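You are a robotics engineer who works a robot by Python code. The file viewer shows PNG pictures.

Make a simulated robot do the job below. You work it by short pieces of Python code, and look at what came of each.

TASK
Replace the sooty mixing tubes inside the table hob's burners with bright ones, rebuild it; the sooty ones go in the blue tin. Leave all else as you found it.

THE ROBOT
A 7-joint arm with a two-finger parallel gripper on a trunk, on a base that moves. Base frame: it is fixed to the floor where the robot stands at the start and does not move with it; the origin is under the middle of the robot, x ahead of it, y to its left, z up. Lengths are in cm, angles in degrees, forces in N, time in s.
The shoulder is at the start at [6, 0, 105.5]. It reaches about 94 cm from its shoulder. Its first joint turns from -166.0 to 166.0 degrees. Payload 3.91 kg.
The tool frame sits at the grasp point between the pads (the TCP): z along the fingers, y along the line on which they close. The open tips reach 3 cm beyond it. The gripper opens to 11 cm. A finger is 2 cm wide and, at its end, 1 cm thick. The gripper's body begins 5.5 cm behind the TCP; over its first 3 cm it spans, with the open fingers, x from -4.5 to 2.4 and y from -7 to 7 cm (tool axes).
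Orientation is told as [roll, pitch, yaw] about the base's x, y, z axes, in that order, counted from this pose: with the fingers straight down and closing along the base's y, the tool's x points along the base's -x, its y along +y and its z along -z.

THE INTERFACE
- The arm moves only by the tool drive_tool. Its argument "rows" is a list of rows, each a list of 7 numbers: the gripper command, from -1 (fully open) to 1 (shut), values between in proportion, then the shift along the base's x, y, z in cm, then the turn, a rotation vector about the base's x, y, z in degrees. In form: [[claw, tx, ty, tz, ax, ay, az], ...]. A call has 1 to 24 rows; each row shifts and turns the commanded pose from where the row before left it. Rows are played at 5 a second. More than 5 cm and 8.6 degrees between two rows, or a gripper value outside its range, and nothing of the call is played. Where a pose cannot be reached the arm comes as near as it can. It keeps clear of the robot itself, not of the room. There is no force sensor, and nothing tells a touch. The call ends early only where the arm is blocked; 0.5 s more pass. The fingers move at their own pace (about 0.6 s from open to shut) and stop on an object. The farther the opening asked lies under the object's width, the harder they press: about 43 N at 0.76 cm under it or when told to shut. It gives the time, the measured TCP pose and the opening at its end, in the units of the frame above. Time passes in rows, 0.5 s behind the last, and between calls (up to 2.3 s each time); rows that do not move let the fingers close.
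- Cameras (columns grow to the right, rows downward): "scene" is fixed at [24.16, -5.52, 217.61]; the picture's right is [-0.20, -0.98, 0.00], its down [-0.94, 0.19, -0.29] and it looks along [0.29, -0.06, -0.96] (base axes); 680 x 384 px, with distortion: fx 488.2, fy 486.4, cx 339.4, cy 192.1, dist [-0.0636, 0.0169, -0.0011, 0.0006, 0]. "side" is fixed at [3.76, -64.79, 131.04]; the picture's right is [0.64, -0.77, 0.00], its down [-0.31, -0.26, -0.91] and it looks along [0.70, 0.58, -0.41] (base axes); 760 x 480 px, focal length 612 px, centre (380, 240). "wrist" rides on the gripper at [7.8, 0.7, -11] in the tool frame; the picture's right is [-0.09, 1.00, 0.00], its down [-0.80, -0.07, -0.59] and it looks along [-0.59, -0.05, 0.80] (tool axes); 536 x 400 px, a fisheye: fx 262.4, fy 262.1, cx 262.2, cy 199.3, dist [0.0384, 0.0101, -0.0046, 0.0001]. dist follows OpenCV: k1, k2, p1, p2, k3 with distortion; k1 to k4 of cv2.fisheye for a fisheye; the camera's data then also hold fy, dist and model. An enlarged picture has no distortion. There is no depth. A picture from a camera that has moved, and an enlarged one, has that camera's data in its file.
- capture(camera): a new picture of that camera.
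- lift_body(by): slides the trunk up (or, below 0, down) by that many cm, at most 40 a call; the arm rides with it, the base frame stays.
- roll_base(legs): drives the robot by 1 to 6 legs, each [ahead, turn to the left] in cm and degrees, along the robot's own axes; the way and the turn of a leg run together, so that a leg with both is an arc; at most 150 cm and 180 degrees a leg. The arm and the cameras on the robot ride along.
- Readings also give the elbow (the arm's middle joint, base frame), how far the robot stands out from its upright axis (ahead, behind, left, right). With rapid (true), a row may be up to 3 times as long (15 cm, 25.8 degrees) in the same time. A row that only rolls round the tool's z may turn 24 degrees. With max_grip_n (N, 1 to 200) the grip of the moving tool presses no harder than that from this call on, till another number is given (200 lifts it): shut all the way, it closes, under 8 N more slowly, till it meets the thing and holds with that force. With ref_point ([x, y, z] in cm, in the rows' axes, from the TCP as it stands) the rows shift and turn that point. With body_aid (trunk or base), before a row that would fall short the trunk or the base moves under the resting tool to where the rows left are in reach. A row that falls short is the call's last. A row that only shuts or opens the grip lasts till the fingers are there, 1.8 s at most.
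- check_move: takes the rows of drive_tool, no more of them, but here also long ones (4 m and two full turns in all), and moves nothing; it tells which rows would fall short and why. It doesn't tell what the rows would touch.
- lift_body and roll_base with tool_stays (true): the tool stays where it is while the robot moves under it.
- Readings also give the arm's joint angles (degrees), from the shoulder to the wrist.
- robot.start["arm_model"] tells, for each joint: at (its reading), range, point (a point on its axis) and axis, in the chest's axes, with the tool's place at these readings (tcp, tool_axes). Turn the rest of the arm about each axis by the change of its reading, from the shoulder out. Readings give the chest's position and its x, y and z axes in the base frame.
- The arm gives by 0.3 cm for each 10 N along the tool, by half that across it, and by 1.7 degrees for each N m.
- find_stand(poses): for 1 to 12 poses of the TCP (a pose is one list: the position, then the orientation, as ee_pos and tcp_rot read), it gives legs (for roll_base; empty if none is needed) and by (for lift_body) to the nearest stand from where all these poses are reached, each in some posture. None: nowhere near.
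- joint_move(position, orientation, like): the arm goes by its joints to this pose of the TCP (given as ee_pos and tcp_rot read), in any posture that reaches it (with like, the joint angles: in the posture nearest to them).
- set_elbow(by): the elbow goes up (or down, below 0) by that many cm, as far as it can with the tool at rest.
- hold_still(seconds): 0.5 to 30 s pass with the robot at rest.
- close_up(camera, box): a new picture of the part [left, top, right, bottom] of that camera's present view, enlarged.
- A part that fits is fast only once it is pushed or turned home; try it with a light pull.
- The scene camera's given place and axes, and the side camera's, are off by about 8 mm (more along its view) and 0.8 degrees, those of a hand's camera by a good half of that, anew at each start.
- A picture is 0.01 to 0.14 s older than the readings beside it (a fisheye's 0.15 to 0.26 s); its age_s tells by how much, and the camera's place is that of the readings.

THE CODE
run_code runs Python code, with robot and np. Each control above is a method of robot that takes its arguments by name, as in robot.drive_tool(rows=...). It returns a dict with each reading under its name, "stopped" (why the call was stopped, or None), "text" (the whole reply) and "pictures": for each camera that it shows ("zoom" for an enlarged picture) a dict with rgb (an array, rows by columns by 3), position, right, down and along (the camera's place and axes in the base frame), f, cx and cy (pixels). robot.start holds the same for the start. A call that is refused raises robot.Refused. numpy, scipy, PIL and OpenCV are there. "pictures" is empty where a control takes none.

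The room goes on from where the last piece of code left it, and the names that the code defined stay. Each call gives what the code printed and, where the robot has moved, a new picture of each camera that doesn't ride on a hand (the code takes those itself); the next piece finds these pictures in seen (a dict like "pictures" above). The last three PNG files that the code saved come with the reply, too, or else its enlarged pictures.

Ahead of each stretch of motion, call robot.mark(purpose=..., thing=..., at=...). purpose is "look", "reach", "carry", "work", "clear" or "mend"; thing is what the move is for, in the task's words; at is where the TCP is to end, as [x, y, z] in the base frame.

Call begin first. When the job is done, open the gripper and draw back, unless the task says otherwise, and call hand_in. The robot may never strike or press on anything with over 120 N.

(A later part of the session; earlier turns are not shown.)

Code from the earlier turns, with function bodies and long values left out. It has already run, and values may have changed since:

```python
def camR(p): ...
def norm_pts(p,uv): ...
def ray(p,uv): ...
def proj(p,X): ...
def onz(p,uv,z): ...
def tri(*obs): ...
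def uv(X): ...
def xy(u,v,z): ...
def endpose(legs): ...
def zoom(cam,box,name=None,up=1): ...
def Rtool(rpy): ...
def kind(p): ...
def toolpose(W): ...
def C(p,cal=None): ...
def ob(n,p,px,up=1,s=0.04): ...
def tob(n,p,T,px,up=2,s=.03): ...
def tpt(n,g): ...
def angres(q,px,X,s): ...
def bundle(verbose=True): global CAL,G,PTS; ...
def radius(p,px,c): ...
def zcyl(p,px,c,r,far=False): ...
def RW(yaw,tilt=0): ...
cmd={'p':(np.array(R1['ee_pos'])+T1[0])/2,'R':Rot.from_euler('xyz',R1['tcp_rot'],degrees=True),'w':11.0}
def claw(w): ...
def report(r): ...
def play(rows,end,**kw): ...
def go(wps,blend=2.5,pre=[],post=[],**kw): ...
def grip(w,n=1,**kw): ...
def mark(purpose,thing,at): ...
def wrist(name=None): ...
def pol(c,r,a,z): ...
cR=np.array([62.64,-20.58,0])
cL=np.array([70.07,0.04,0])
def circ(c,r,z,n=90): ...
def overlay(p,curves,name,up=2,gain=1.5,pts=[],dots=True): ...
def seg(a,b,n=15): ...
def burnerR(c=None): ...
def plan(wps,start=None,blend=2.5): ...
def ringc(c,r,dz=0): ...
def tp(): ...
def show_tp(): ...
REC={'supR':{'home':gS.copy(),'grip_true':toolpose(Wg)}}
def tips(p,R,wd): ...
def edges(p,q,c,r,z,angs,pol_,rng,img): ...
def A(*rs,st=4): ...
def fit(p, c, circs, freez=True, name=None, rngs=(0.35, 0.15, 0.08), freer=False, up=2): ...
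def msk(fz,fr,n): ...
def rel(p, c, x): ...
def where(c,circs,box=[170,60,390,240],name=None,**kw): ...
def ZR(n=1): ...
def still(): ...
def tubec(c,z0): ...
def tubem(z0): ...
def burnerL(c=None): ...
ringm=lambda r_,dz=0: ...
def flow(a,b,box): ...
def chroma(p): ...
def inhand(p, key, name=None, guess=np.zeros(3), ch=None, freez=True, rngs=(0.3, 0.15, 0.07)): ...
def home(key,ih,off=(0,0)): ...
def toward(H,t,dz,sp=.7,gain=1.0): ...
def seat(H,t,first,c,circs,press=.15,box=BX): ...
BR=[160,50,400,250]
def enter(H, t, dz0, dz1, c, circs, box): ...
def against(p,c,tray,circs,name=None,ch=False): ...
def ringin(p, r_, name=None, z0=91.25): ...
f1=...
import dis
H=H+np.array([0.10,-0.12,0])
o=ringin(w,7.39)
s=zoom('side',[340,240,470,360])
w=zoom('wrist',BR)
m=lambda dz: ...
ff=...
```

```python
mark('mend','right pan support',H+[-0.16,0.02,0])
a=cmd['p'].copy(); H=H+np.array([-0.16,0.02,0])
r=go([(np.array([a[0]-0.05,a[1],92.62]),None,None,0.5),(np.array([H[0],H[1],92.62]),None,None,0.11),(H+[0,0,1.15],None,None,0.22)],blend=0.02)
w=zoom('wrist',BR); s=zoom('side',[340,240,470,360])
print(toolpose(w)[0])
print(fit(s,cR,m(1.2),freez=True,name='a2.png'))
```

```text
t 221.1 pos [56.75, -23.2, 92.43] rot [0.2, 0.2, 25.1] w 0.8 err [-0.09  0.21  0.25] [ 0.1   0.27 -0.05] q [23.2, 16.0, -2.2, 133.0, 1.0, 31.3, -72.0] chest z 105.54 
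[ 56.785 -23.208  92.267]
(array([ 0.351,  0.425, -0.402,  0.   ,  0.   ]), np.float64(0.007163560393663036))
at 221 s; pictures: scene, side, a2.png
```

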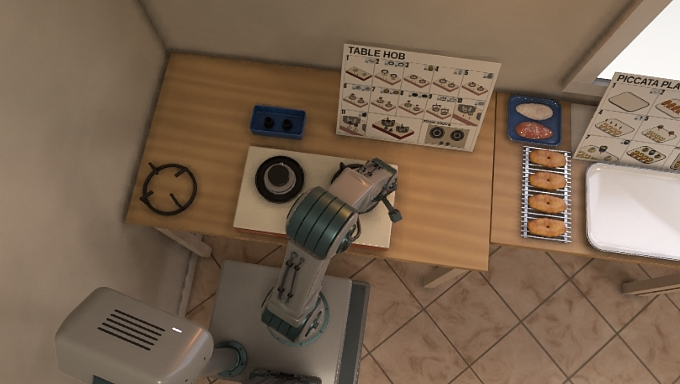

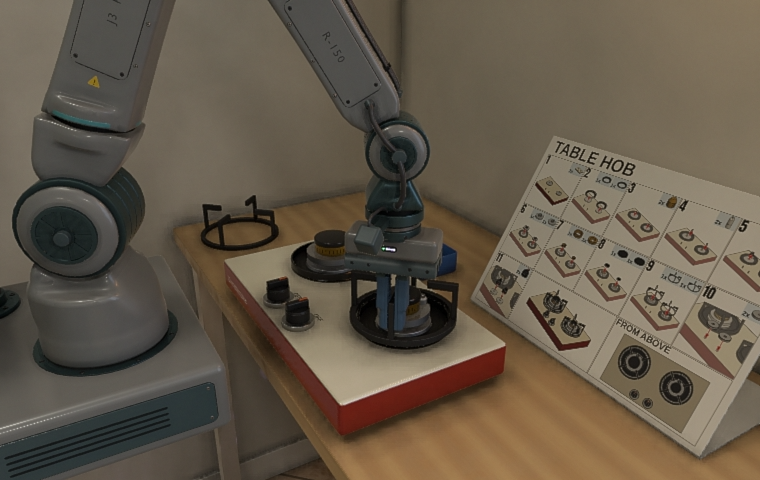

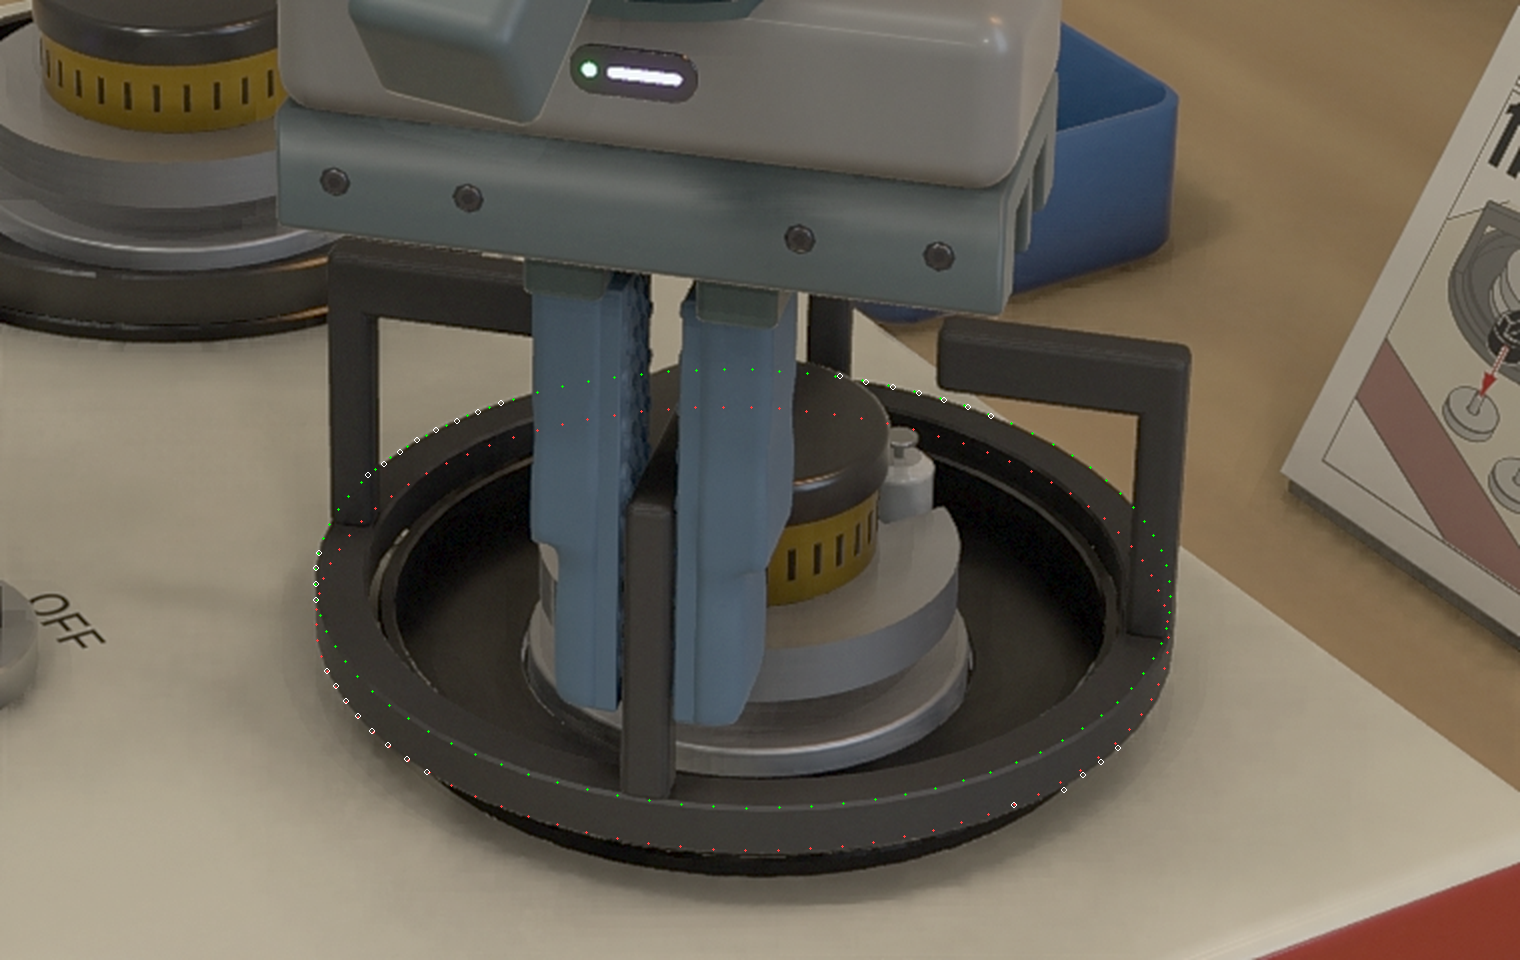

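```python
H=H+np.array([0.04,-0.04,0])
mark('carry','right pan support',H)
r=go([(H+[0,0,0.2],None,None,0.35),(H+[0,0,-0.15],None,None,0.2)],blend=0.02)
w=zoom('wrist',BR); s=zoom('side',[340,240,470,360])
print(cmd['p'],toolpose(w)[0], ringin(w,7.39,'a1.png'))
print(fit(s,cR,[(7.39,85.8,A((165,295)),1),(7.39,86.6,A((145,160)),1)],freez=False,name='a2.png'))
```

```text
t 222.3 pos [56.77, -23.39, 91.3] rot [0.0, 0.0, 25.0] w 0.8 err [-0.11  0.06  0.42] [ 0.    0.   -0.15] q [23.5, 17.6, -2.1, 133.3, 1.3, 29.2, -72.4] chest z 105.54 
[ 56.877 -23.451  90.88 ] [ 56.833 -23.478  91.133] (array([4.518, 4.546, 0.043]), np.float64(0.005))
(array([ 0.051, -0.002,  0.   ,  0.   ,  0.   ]), np.float64(0.005975212243219534))
at 222 s; pictures: scene, side, a1.png, a2.png
```

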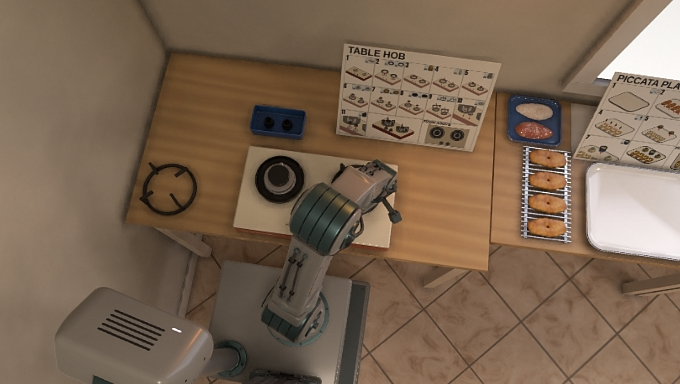

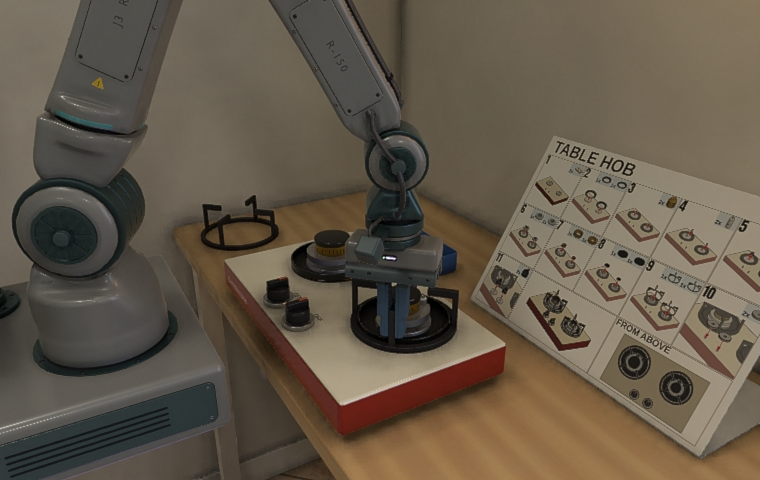

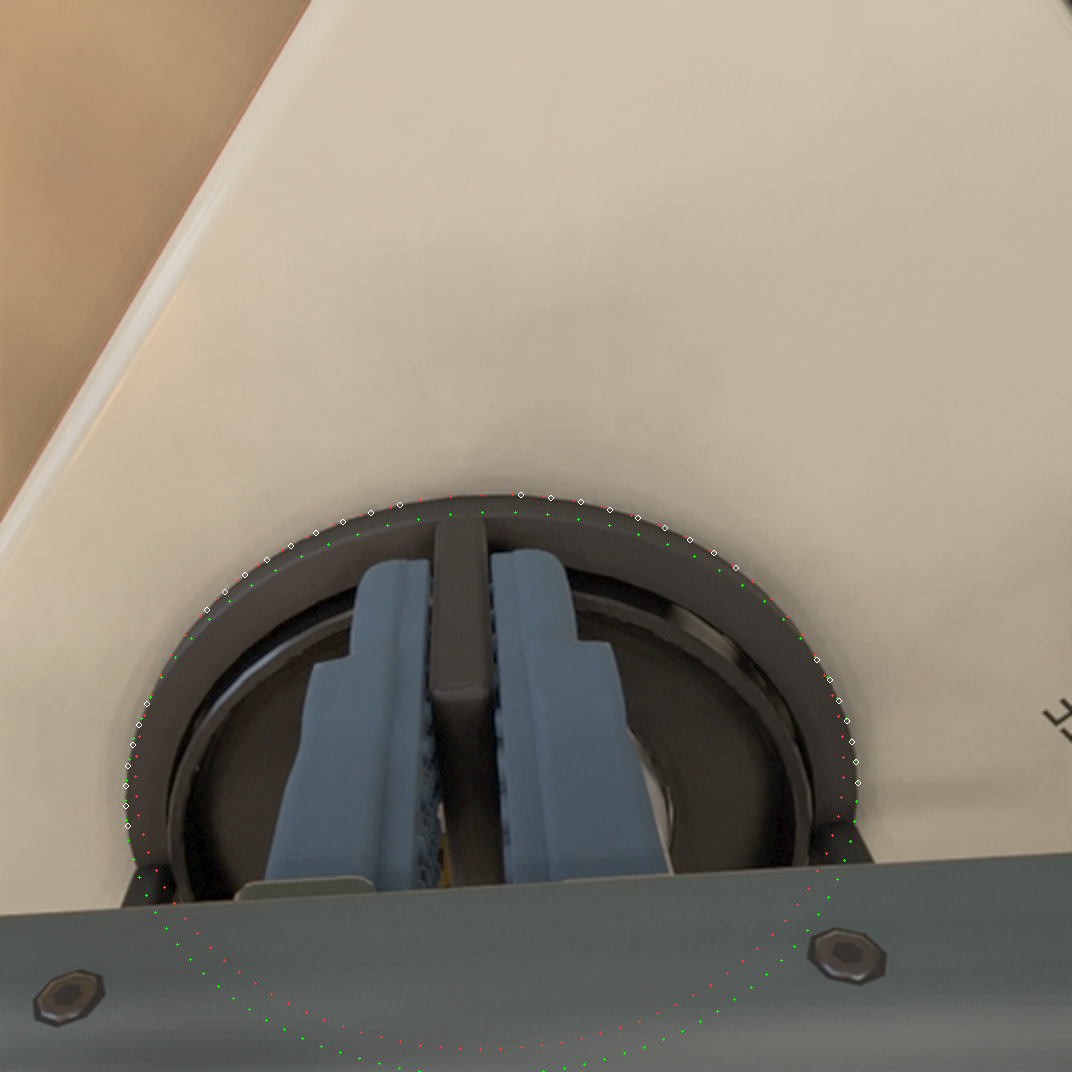

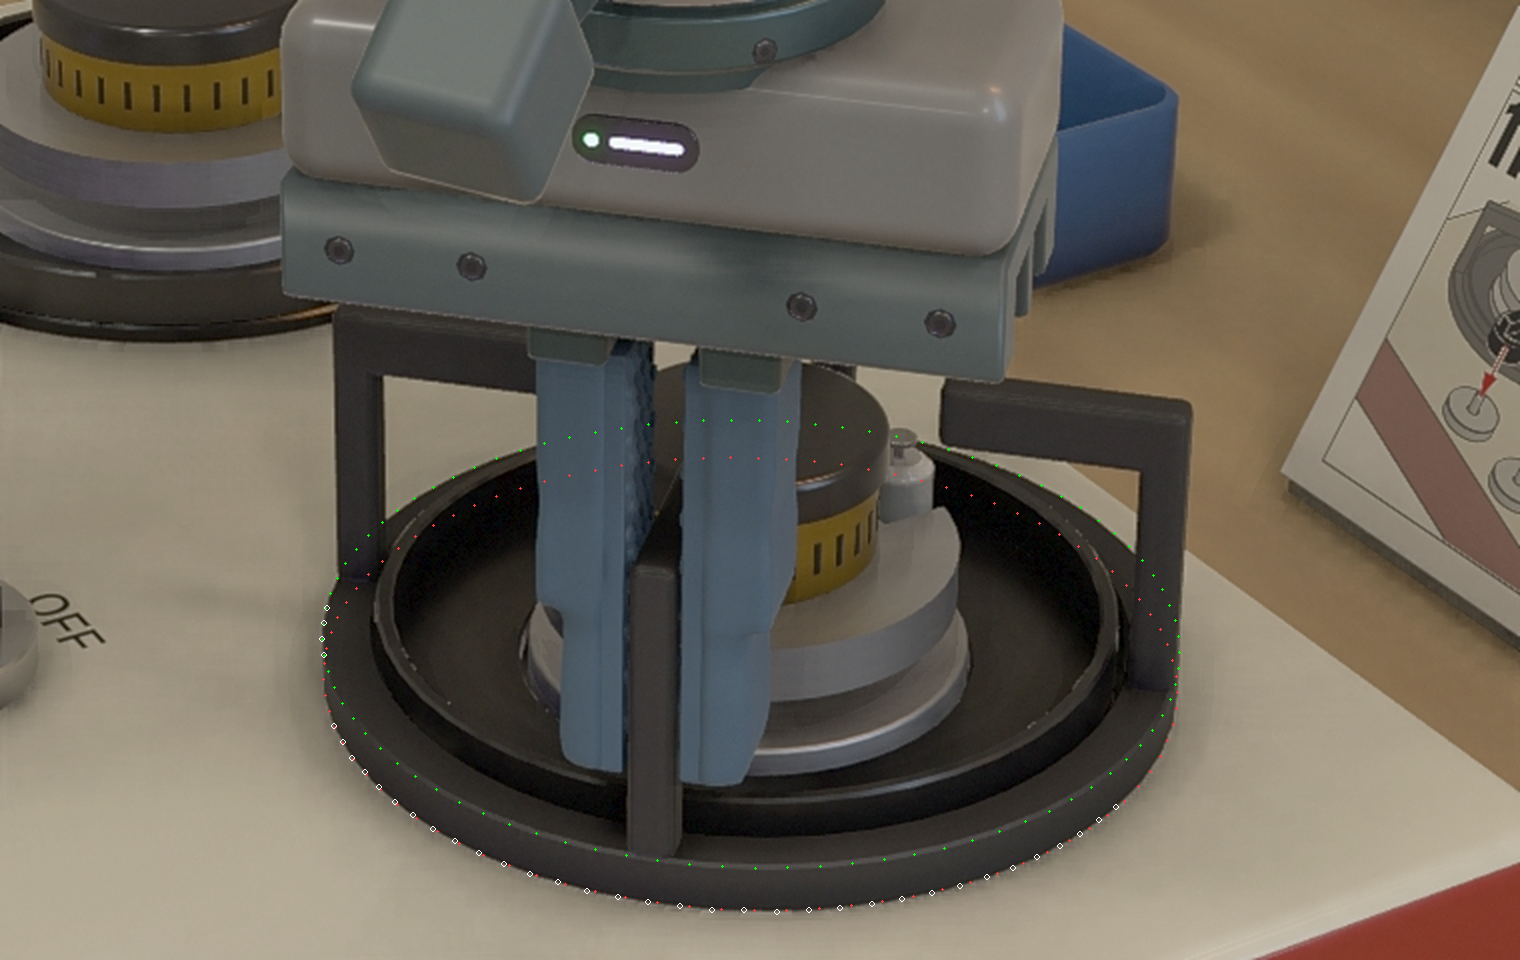

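```python
a=cmd['p'].copy()
mark('clear','right pan support',[a[0],a[1],97.5])
r=go([(np.array([a[0],a[1],91.05]),None,None,0.3)],post=[],blend=0.01) if False else None
r=go([(np.array([a[0],a[1],91.1]),None,3.6,0.11),(np.array([a[0],a[1],91.12]),None,3.6,0.02),(np.array([a[0],a[1],93.0]),None,3.6,1.5),(np.array([a[0],a[1],96.5]),None,3.6,3.0)],blend=0.01)
s=zoom('side',[340,240,470,360])
print(fit(s,cR,[(7.39,85.8,A((165,295)),1),(7.39,86.6,A((145,160)),1)],freez=False,name='a2.png'))
P=REC['supL']['lay']+np.array([0,0,-0.08])
mark('reach','left pan support',P)
r=go([(np.array([a[0]+0.6,a[1]+2.5,98.5]),None,3.6,3.0),(np.array([P[0]-1.0,P[1]-4,98.0]),None,3.6,4.5),(P+[0,0,7.5],None,3.6,3.0),(P+[0,0,1.5],None,3.6,2.0),(P,None,3.6,0.8)],blend=3.0)
w=zoom('wrist',BR); print(ringin(w,7.98,'a1.png'))
print(ringin(REC['supL']['pic'],7.98), ringin(REC['supL']['laypic'],7.98))
```

```text
t 224.3 pos [56.86, -23.21, 96.9] rot [0.0, 0.0, 25.0] w 3.58 err [-0.02  0.24  0.4 ] [ 0.    0.   -0.15] q [23.2, 10.5, -2.2, 130.6, 0.7, 39.1, -71.7] chest z 105.54 
(array([ 0.04 , -0.023,  0.   ,  0.   ,  0.   ]), np.float64(0.006020573914304675))
t 228.9 pos [69.86, 30.07, 85.45] rot [0.1, 0.1, 25.1] w 3.58 err [-0.22  0.12  0.28] [ 0.05  0.13 -0.05] q [-41.5, 37.9, 19.7, 112.5, -21.9, 33.2, 30.1] chest z 105.54 
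(array([ 4.811,  4.853, -0.115]), np.float64(0.002))
(array([ 4.836,  4.877, -0.006]), np.float64(0.005)) (array([ 4.806,  4.79 , -0.126]), np.float64(0.004))
at 229 s; pictures: scene, side, a2.png, a1.png
```

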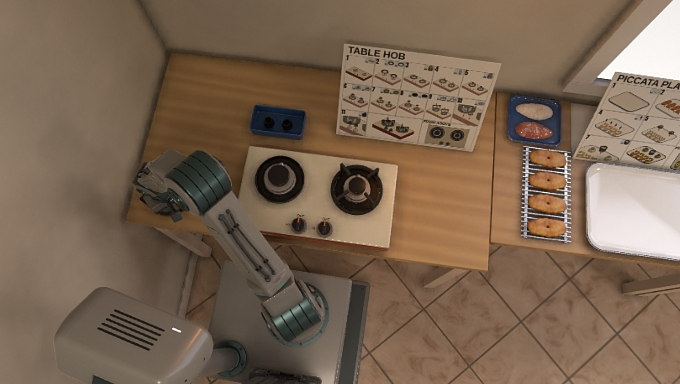

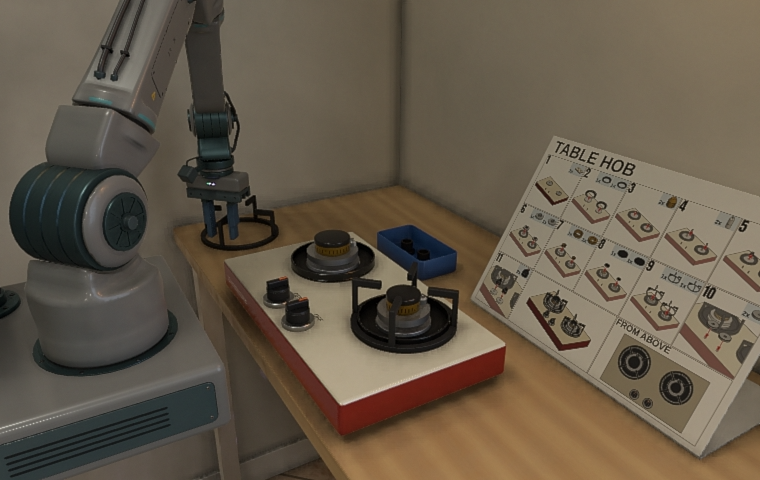

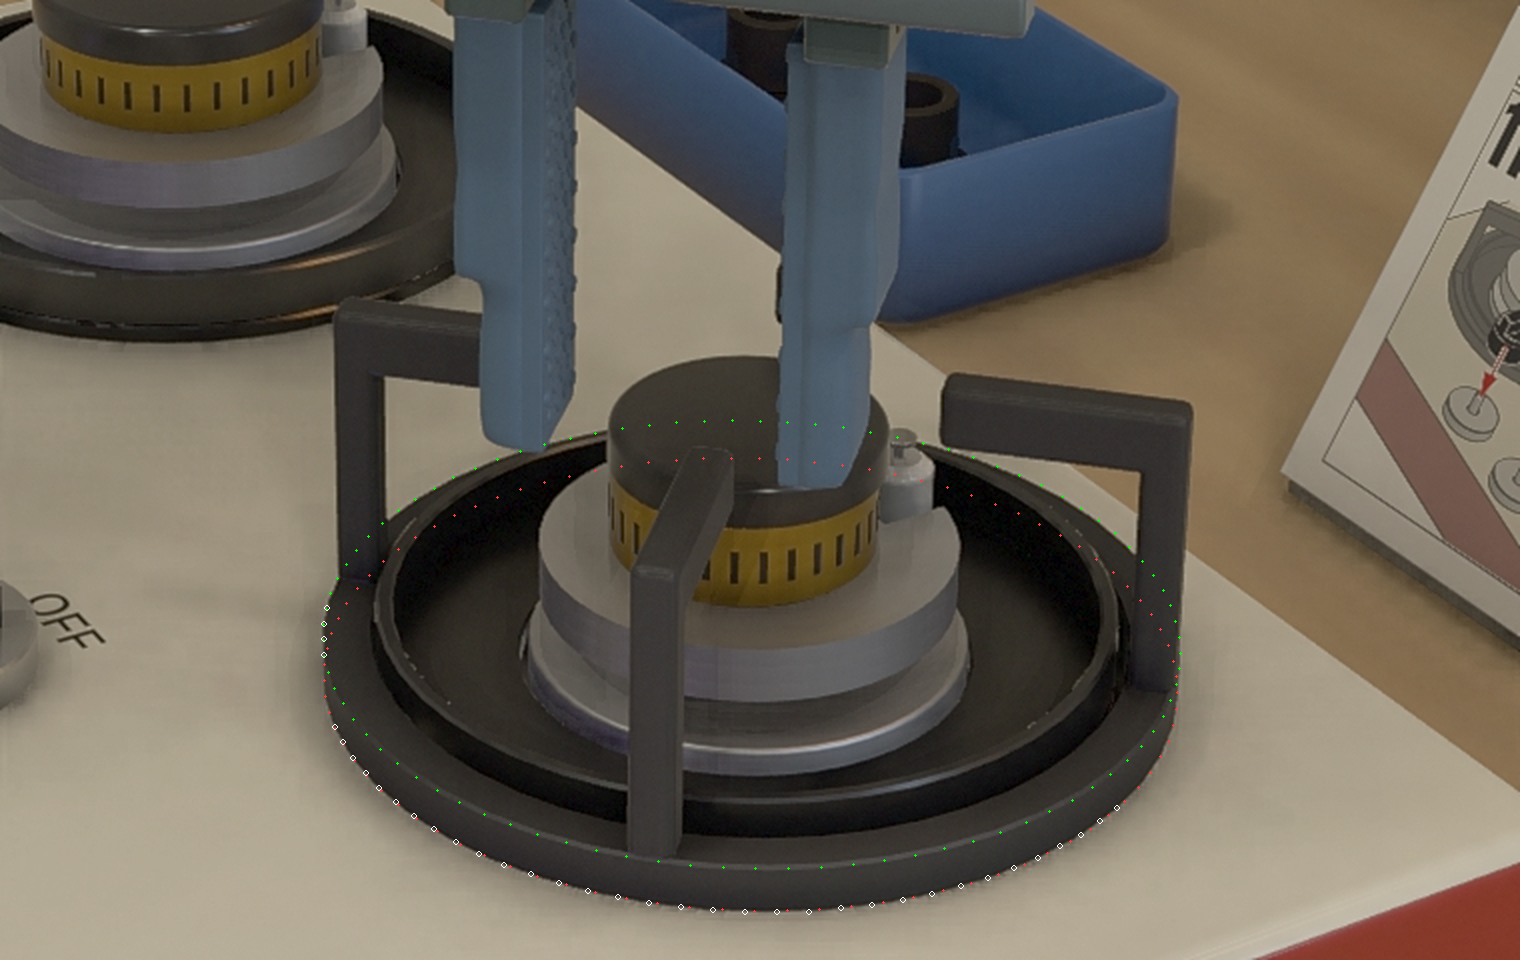

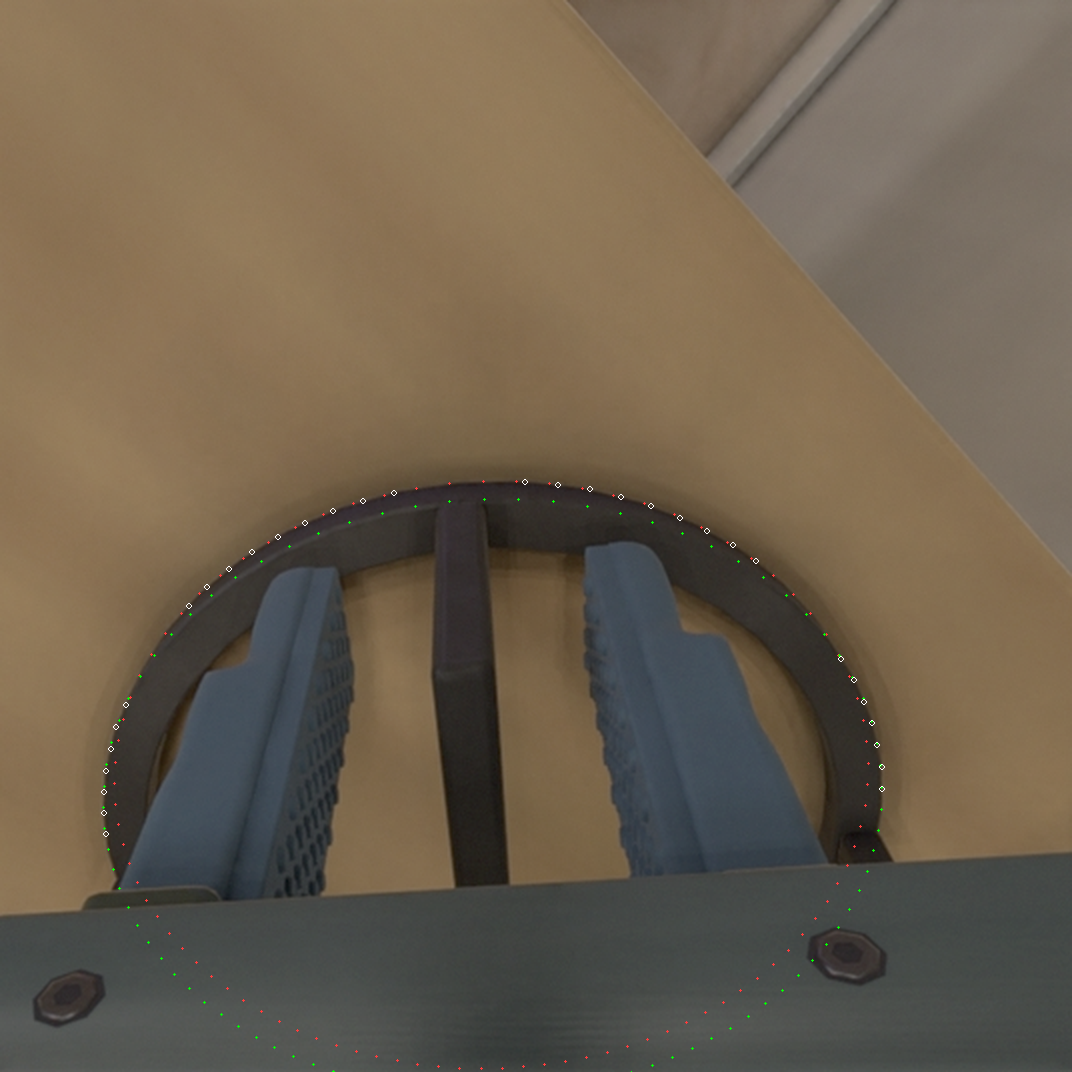

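```python
r=grip(0,max_grip_n=200)
w=zoom('wrist',BR); off,e=ringin(w,7.98); print(off,e)
assert 0.6<r['opening'] if 'opening' in r else True
u0,v0=uv(np.array([cL[0],cL[1],0]))[:2]
T=xy(u0-off[0],v0-off[1],91.25-off[2]); print('true target',T)
H=T-np.array([-0.04,0.2,0.17]); print(H)
p0=cmd['p'].copy()
if e<0.03 and abs(off[0]-4.81)<0.3:
    mark('carry','left pan support',H)
    r=go([(p0+[0,0,1.0],None,None,1.0),(np.array([p0[0],p0[1],99.0]),None,None,3.5),(np.array([H[0],H[1],99.0]),None,None,4.0),(H+[0,0,4.0],None,None,2.0),(H+[0,0,2.4],None,None,0.8),(H+[0,0,1.85],None,None,0.3)],blend=3.0)
    still()
    w=zoom('wrist',BR); o=ringin(w,7.98); print(o)
    for fz in (False,True):
        ff=fit(w,cL,[(6.98,87.25,A((135,160),(292,315)),1)],freez=fz,name='a1.png',rngs=(0.2,0.1,0.06)); print(ff, rel(w,cL,ff[0]))
    s=zoom('side',[275,195,395,290]); overlay(s,ringc(cL,7.98,1.85),'a2.png',2)
```

```text
t 229.7 pos [70.1, 30.13, 85.51] rot [-0.1, 0.1, 25.1] w 0.77 err [0.02 0.18 0.34] [-0.13  0.05 -0.05] q [-41.6, 37.9, 19.7, 112.3, -21.9, 33.4, 30.1] chest z 105.54 
[ 4.737  4.733 -0.107] 0.004
true target [64.008 -2.803 91.357]
[64.048 -3.003 91.187]
t 234.5 pos [63.91, -2.96, 93.3] rot [0.1, -0.2, 25.0] w 0.79 err [-0.14  0.04  0.26] [ 0.18 -0.14 -0.15] q [0.0, 11.3, 12.2, 138.5, -4.4, 30.5, -30.1] chest z 105.54 
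(array([ 4.755,  4.752, -0.115]), np.float64(0.004))
(array([0.151, 0.133, 0.   , 0.   ]), np.float64(0.010825459135578693)) [63.791 -2.982 93.158]
(array([ 0.126,  0.133, -0.122,  0.   ]), np.float64(0.006082969469847738)) [63.816 -2.983 93.281]
at 235 s; pictures: scene, side, a1.png, a2.png
```

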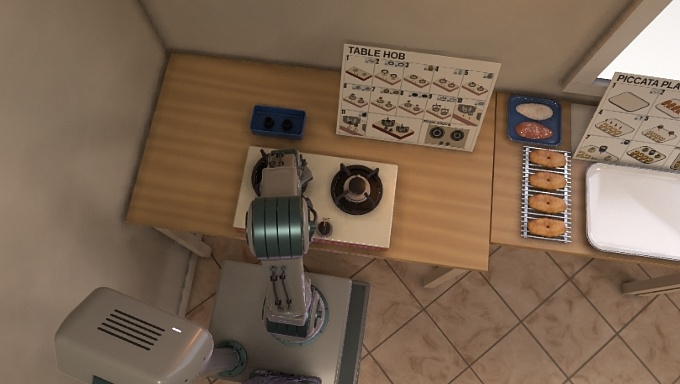

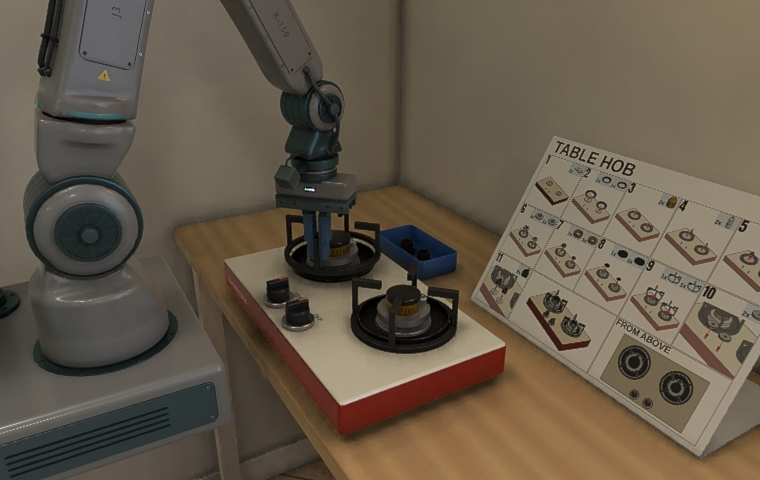

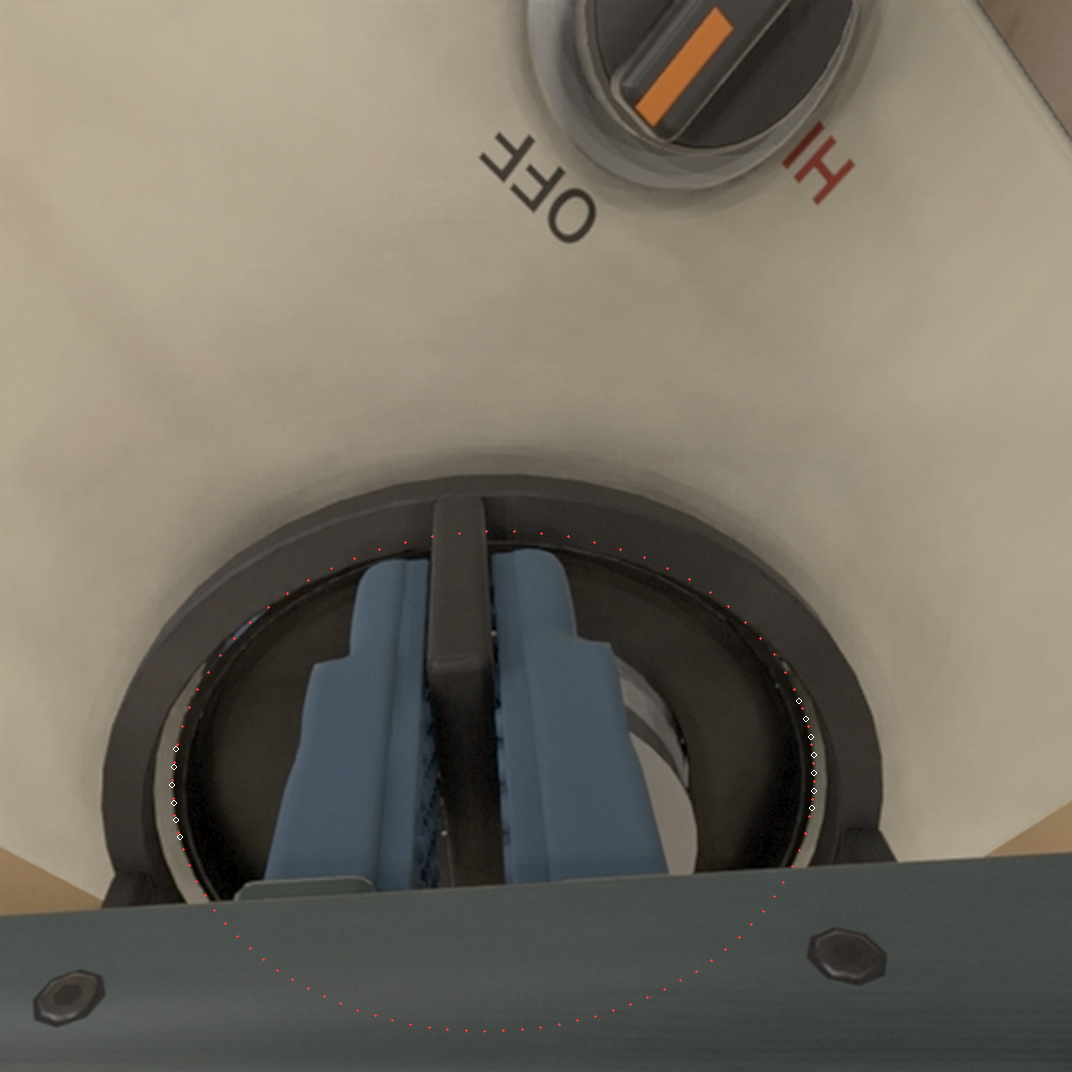

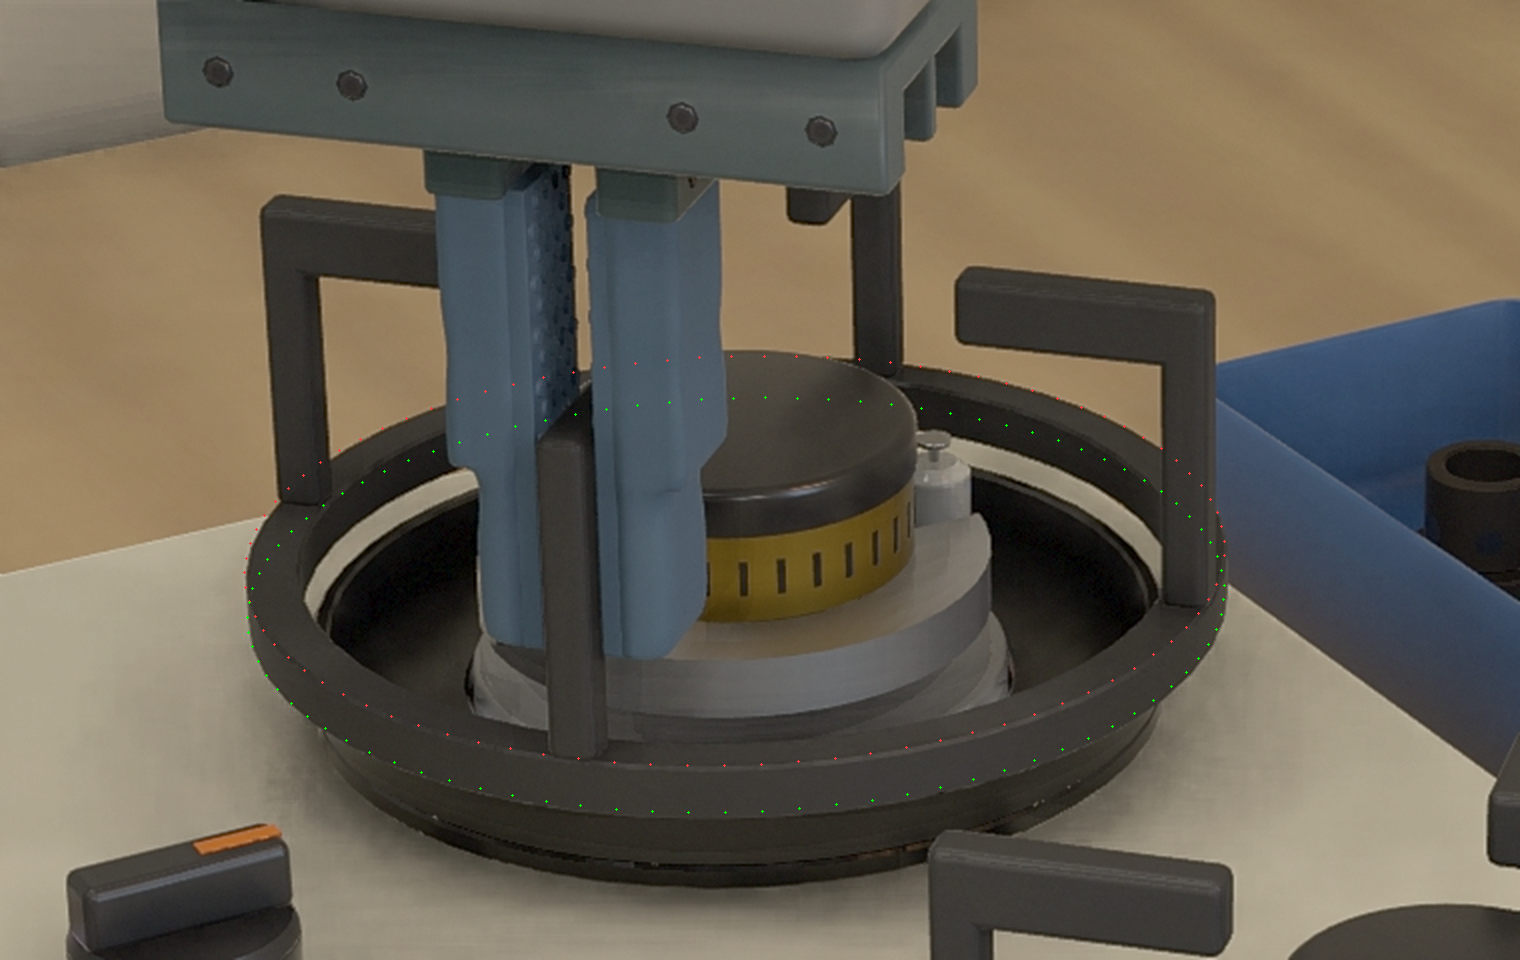

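```python
m2=lambda dz:[(7.98,85.8+dz,A((165,190),(275,295)),1),(7.98,86.6+dz,A((10,35),(100,125),(148,160)),1)]
for dz in (1.8,1.85,1.9):
    print(dz,fit(s,cL,m2(dz),freez=False,name='a2.png',rngs=(0.2,0.1,0.06)))
print('tray',fit(s,cL,[(6.98,85.8,A((185,240),(275,285)),1)],freez=False,rngs=(0.2,0.1,0.06)))
print('tray top',fit(s,cL,[(6.98,87.25,A((-15,15),(105,135)),1)],freez=False,rngs=(0.15,0.1,0.06),name='a3.png'))
ff=fit(w,cL,[(6.98,87.25,A((130,170),(275,318)),1)],freez=True,name='a1.png',rngs=(0.2,0.1,0.06)); print(ff, rel(w,cL,ff[0]))
print(xy(u0-o[0][0],v0-o[0][1],91.25-o[0][2]), toolpose(w))
```

```text
1.8 (array([0.037, 0.011, 0.   , 0.   , 0.   ]), np.float64(0.012311209376650287))
1.85 (array([-0.03 , -0.069,  0.   ,  0.   ,  0.   ]), np.float64(0.009483445988724061))
1.9 (array([-0.102, -0.148,  0.   ,  0.   ,  0.   ]), np.float64(0.009243120308932495))
tray (array([0.053, 0.029, 0.   , 0.   ]), np.float64(0.0053213510389486605))
tray top (array([-0.068, -0.054,  0.   ,  0.   ]), np.float64(0.008527387046285695))
(array([ 0.097,  0.115, -0.126,  0.   ]), np.float64(0.0028689461247439815)) [63.845 -2.964 93.285]
[63.984 -2.816 91.365] (array([63.942, -2.849, 93.158]), array([[-0.905, -0.425,  0.001],
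       [-0.425,  0.905,  0.002],
       [-0.002,  0.001, -1.   ]]))
at 235 s; pictures: a2.png, a3.png, a1.png
```

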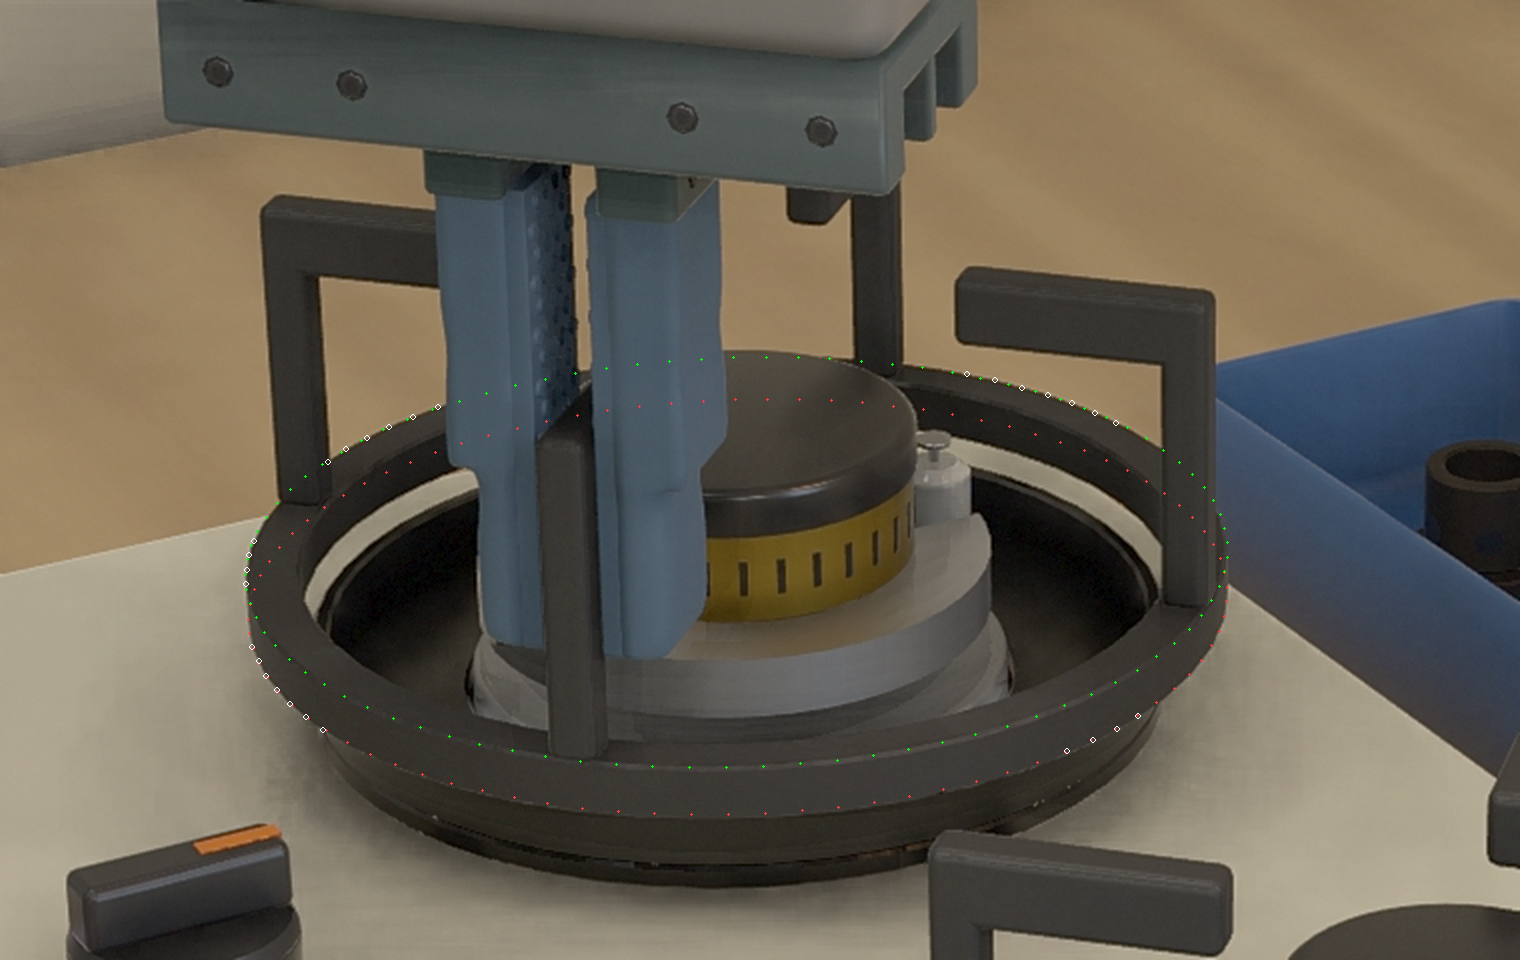

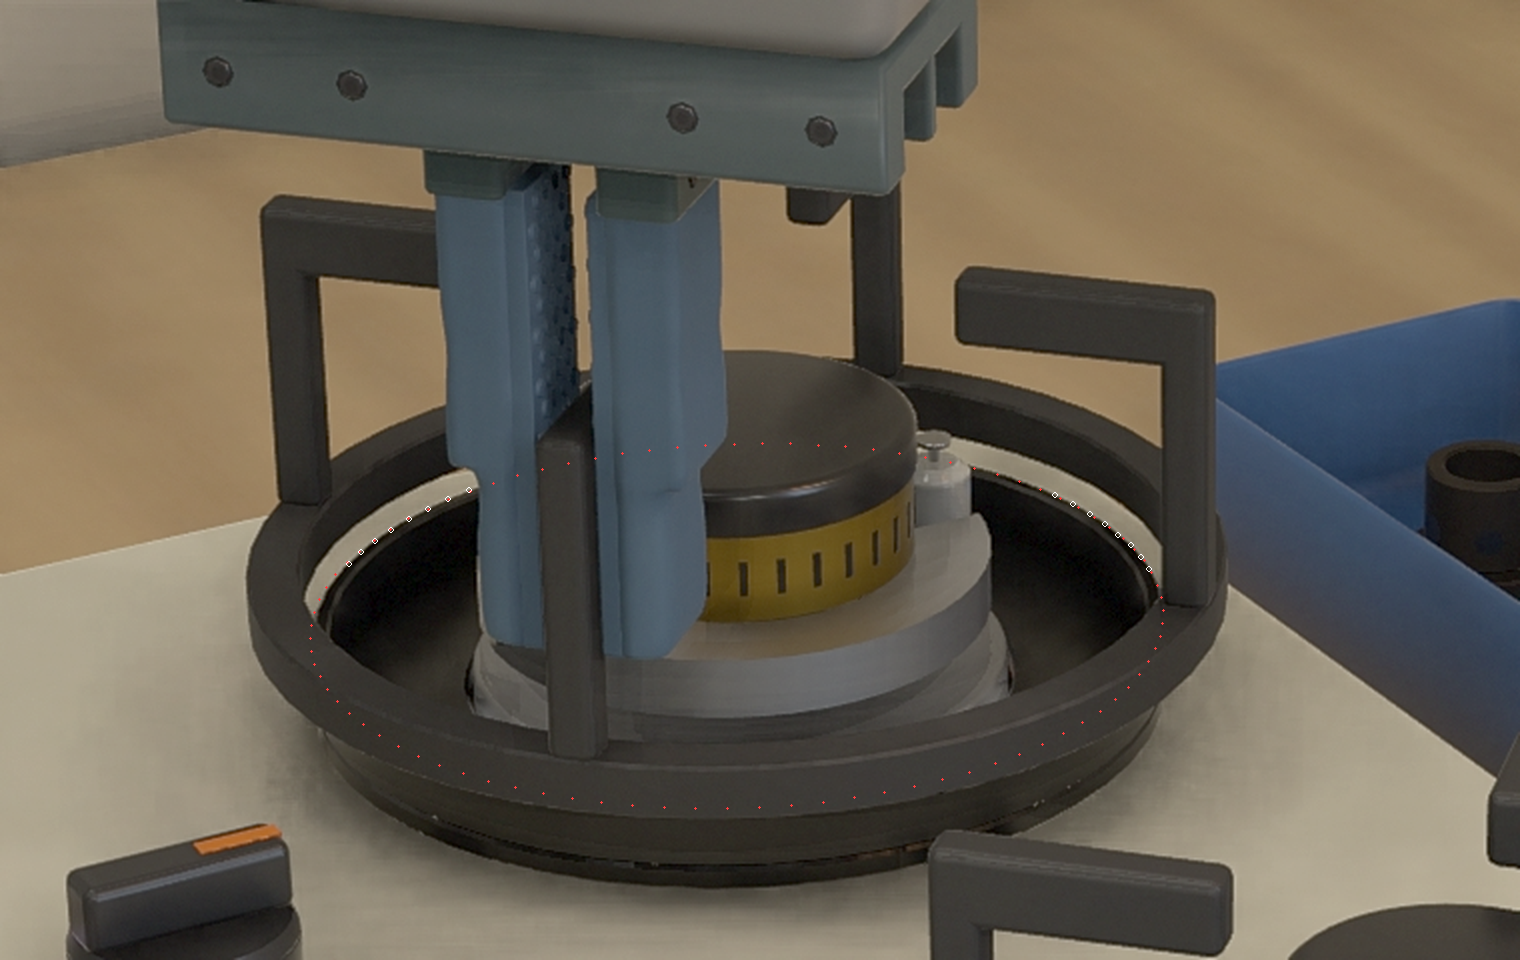

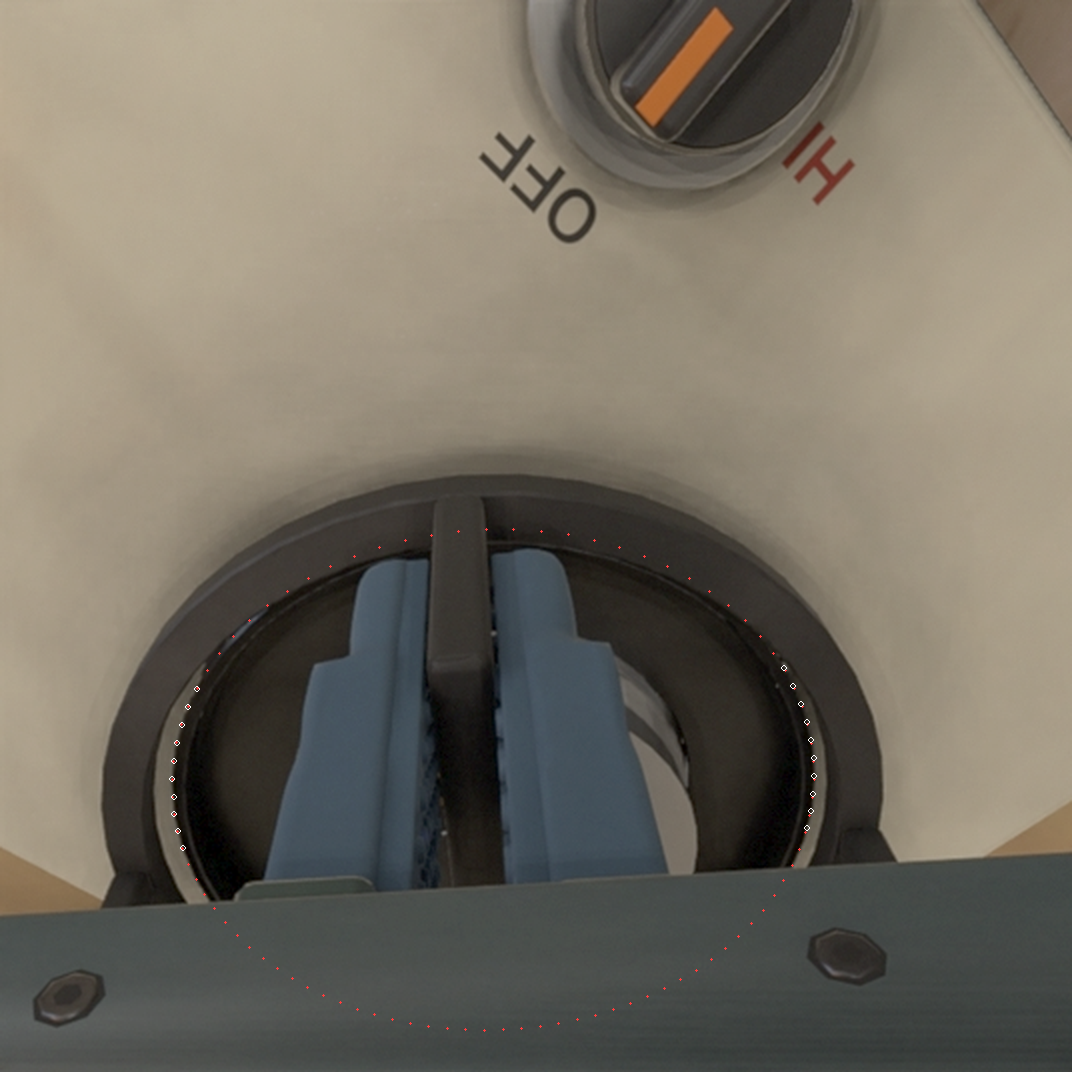

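```python
H=H+np.array([0.10,0.11,0])
mark('carry','left pan support',H)
r=go([(H+[0,0,1.68],None,None,0.25),(H+[0,0,1.1],None,None,0.3)],blend=0.05)
w=zoom('wrist',BR); o=ringin(w,7.98,'a1.png'); print(o, toolpose(w)[0], cmd['p'])
s=zoom('side',[275,195,395,290])
for dz in (1.15,1.3,1.45):
    print(dz,fit(s,cL,m2(dz),freez=False,name='a2.png',rngs=(0.2,0.1,0.06)))
```

```text
t 235.8 pos [63.86, -2.81, 92.51] rot [0.1, -0.1, 25.1] w 0.79 err [-0.29  0.08  0.22] [ 0.13 -0.05 -0.05] q [-0.6, 12.5, 12.0, 138.8, -5.0, 29.1, -29.2] chest z 105.54 
(array([ 4.74 ,  4.759, -0.111]), np.float64(0.004)) [64.023 -2.801 92.575] [64.148 -2.893 92.287]
1.15 (array([-0.067,  0.029,  0.   ,  0.   ,  0.   ]), np.float64(0.007696579436232852))
1.3 (array([-0.293, -0.239,  0.   ,  0.   ,  0.   ]), np.float64(0.010553525570771475))
1.45 (array([-0.502, -0.488,  0.   ,  0.   ,  0.   ]), np.float64(0.01316535491573337))
at 236 s; pictures: scene, side, a1.png, a2.png
```

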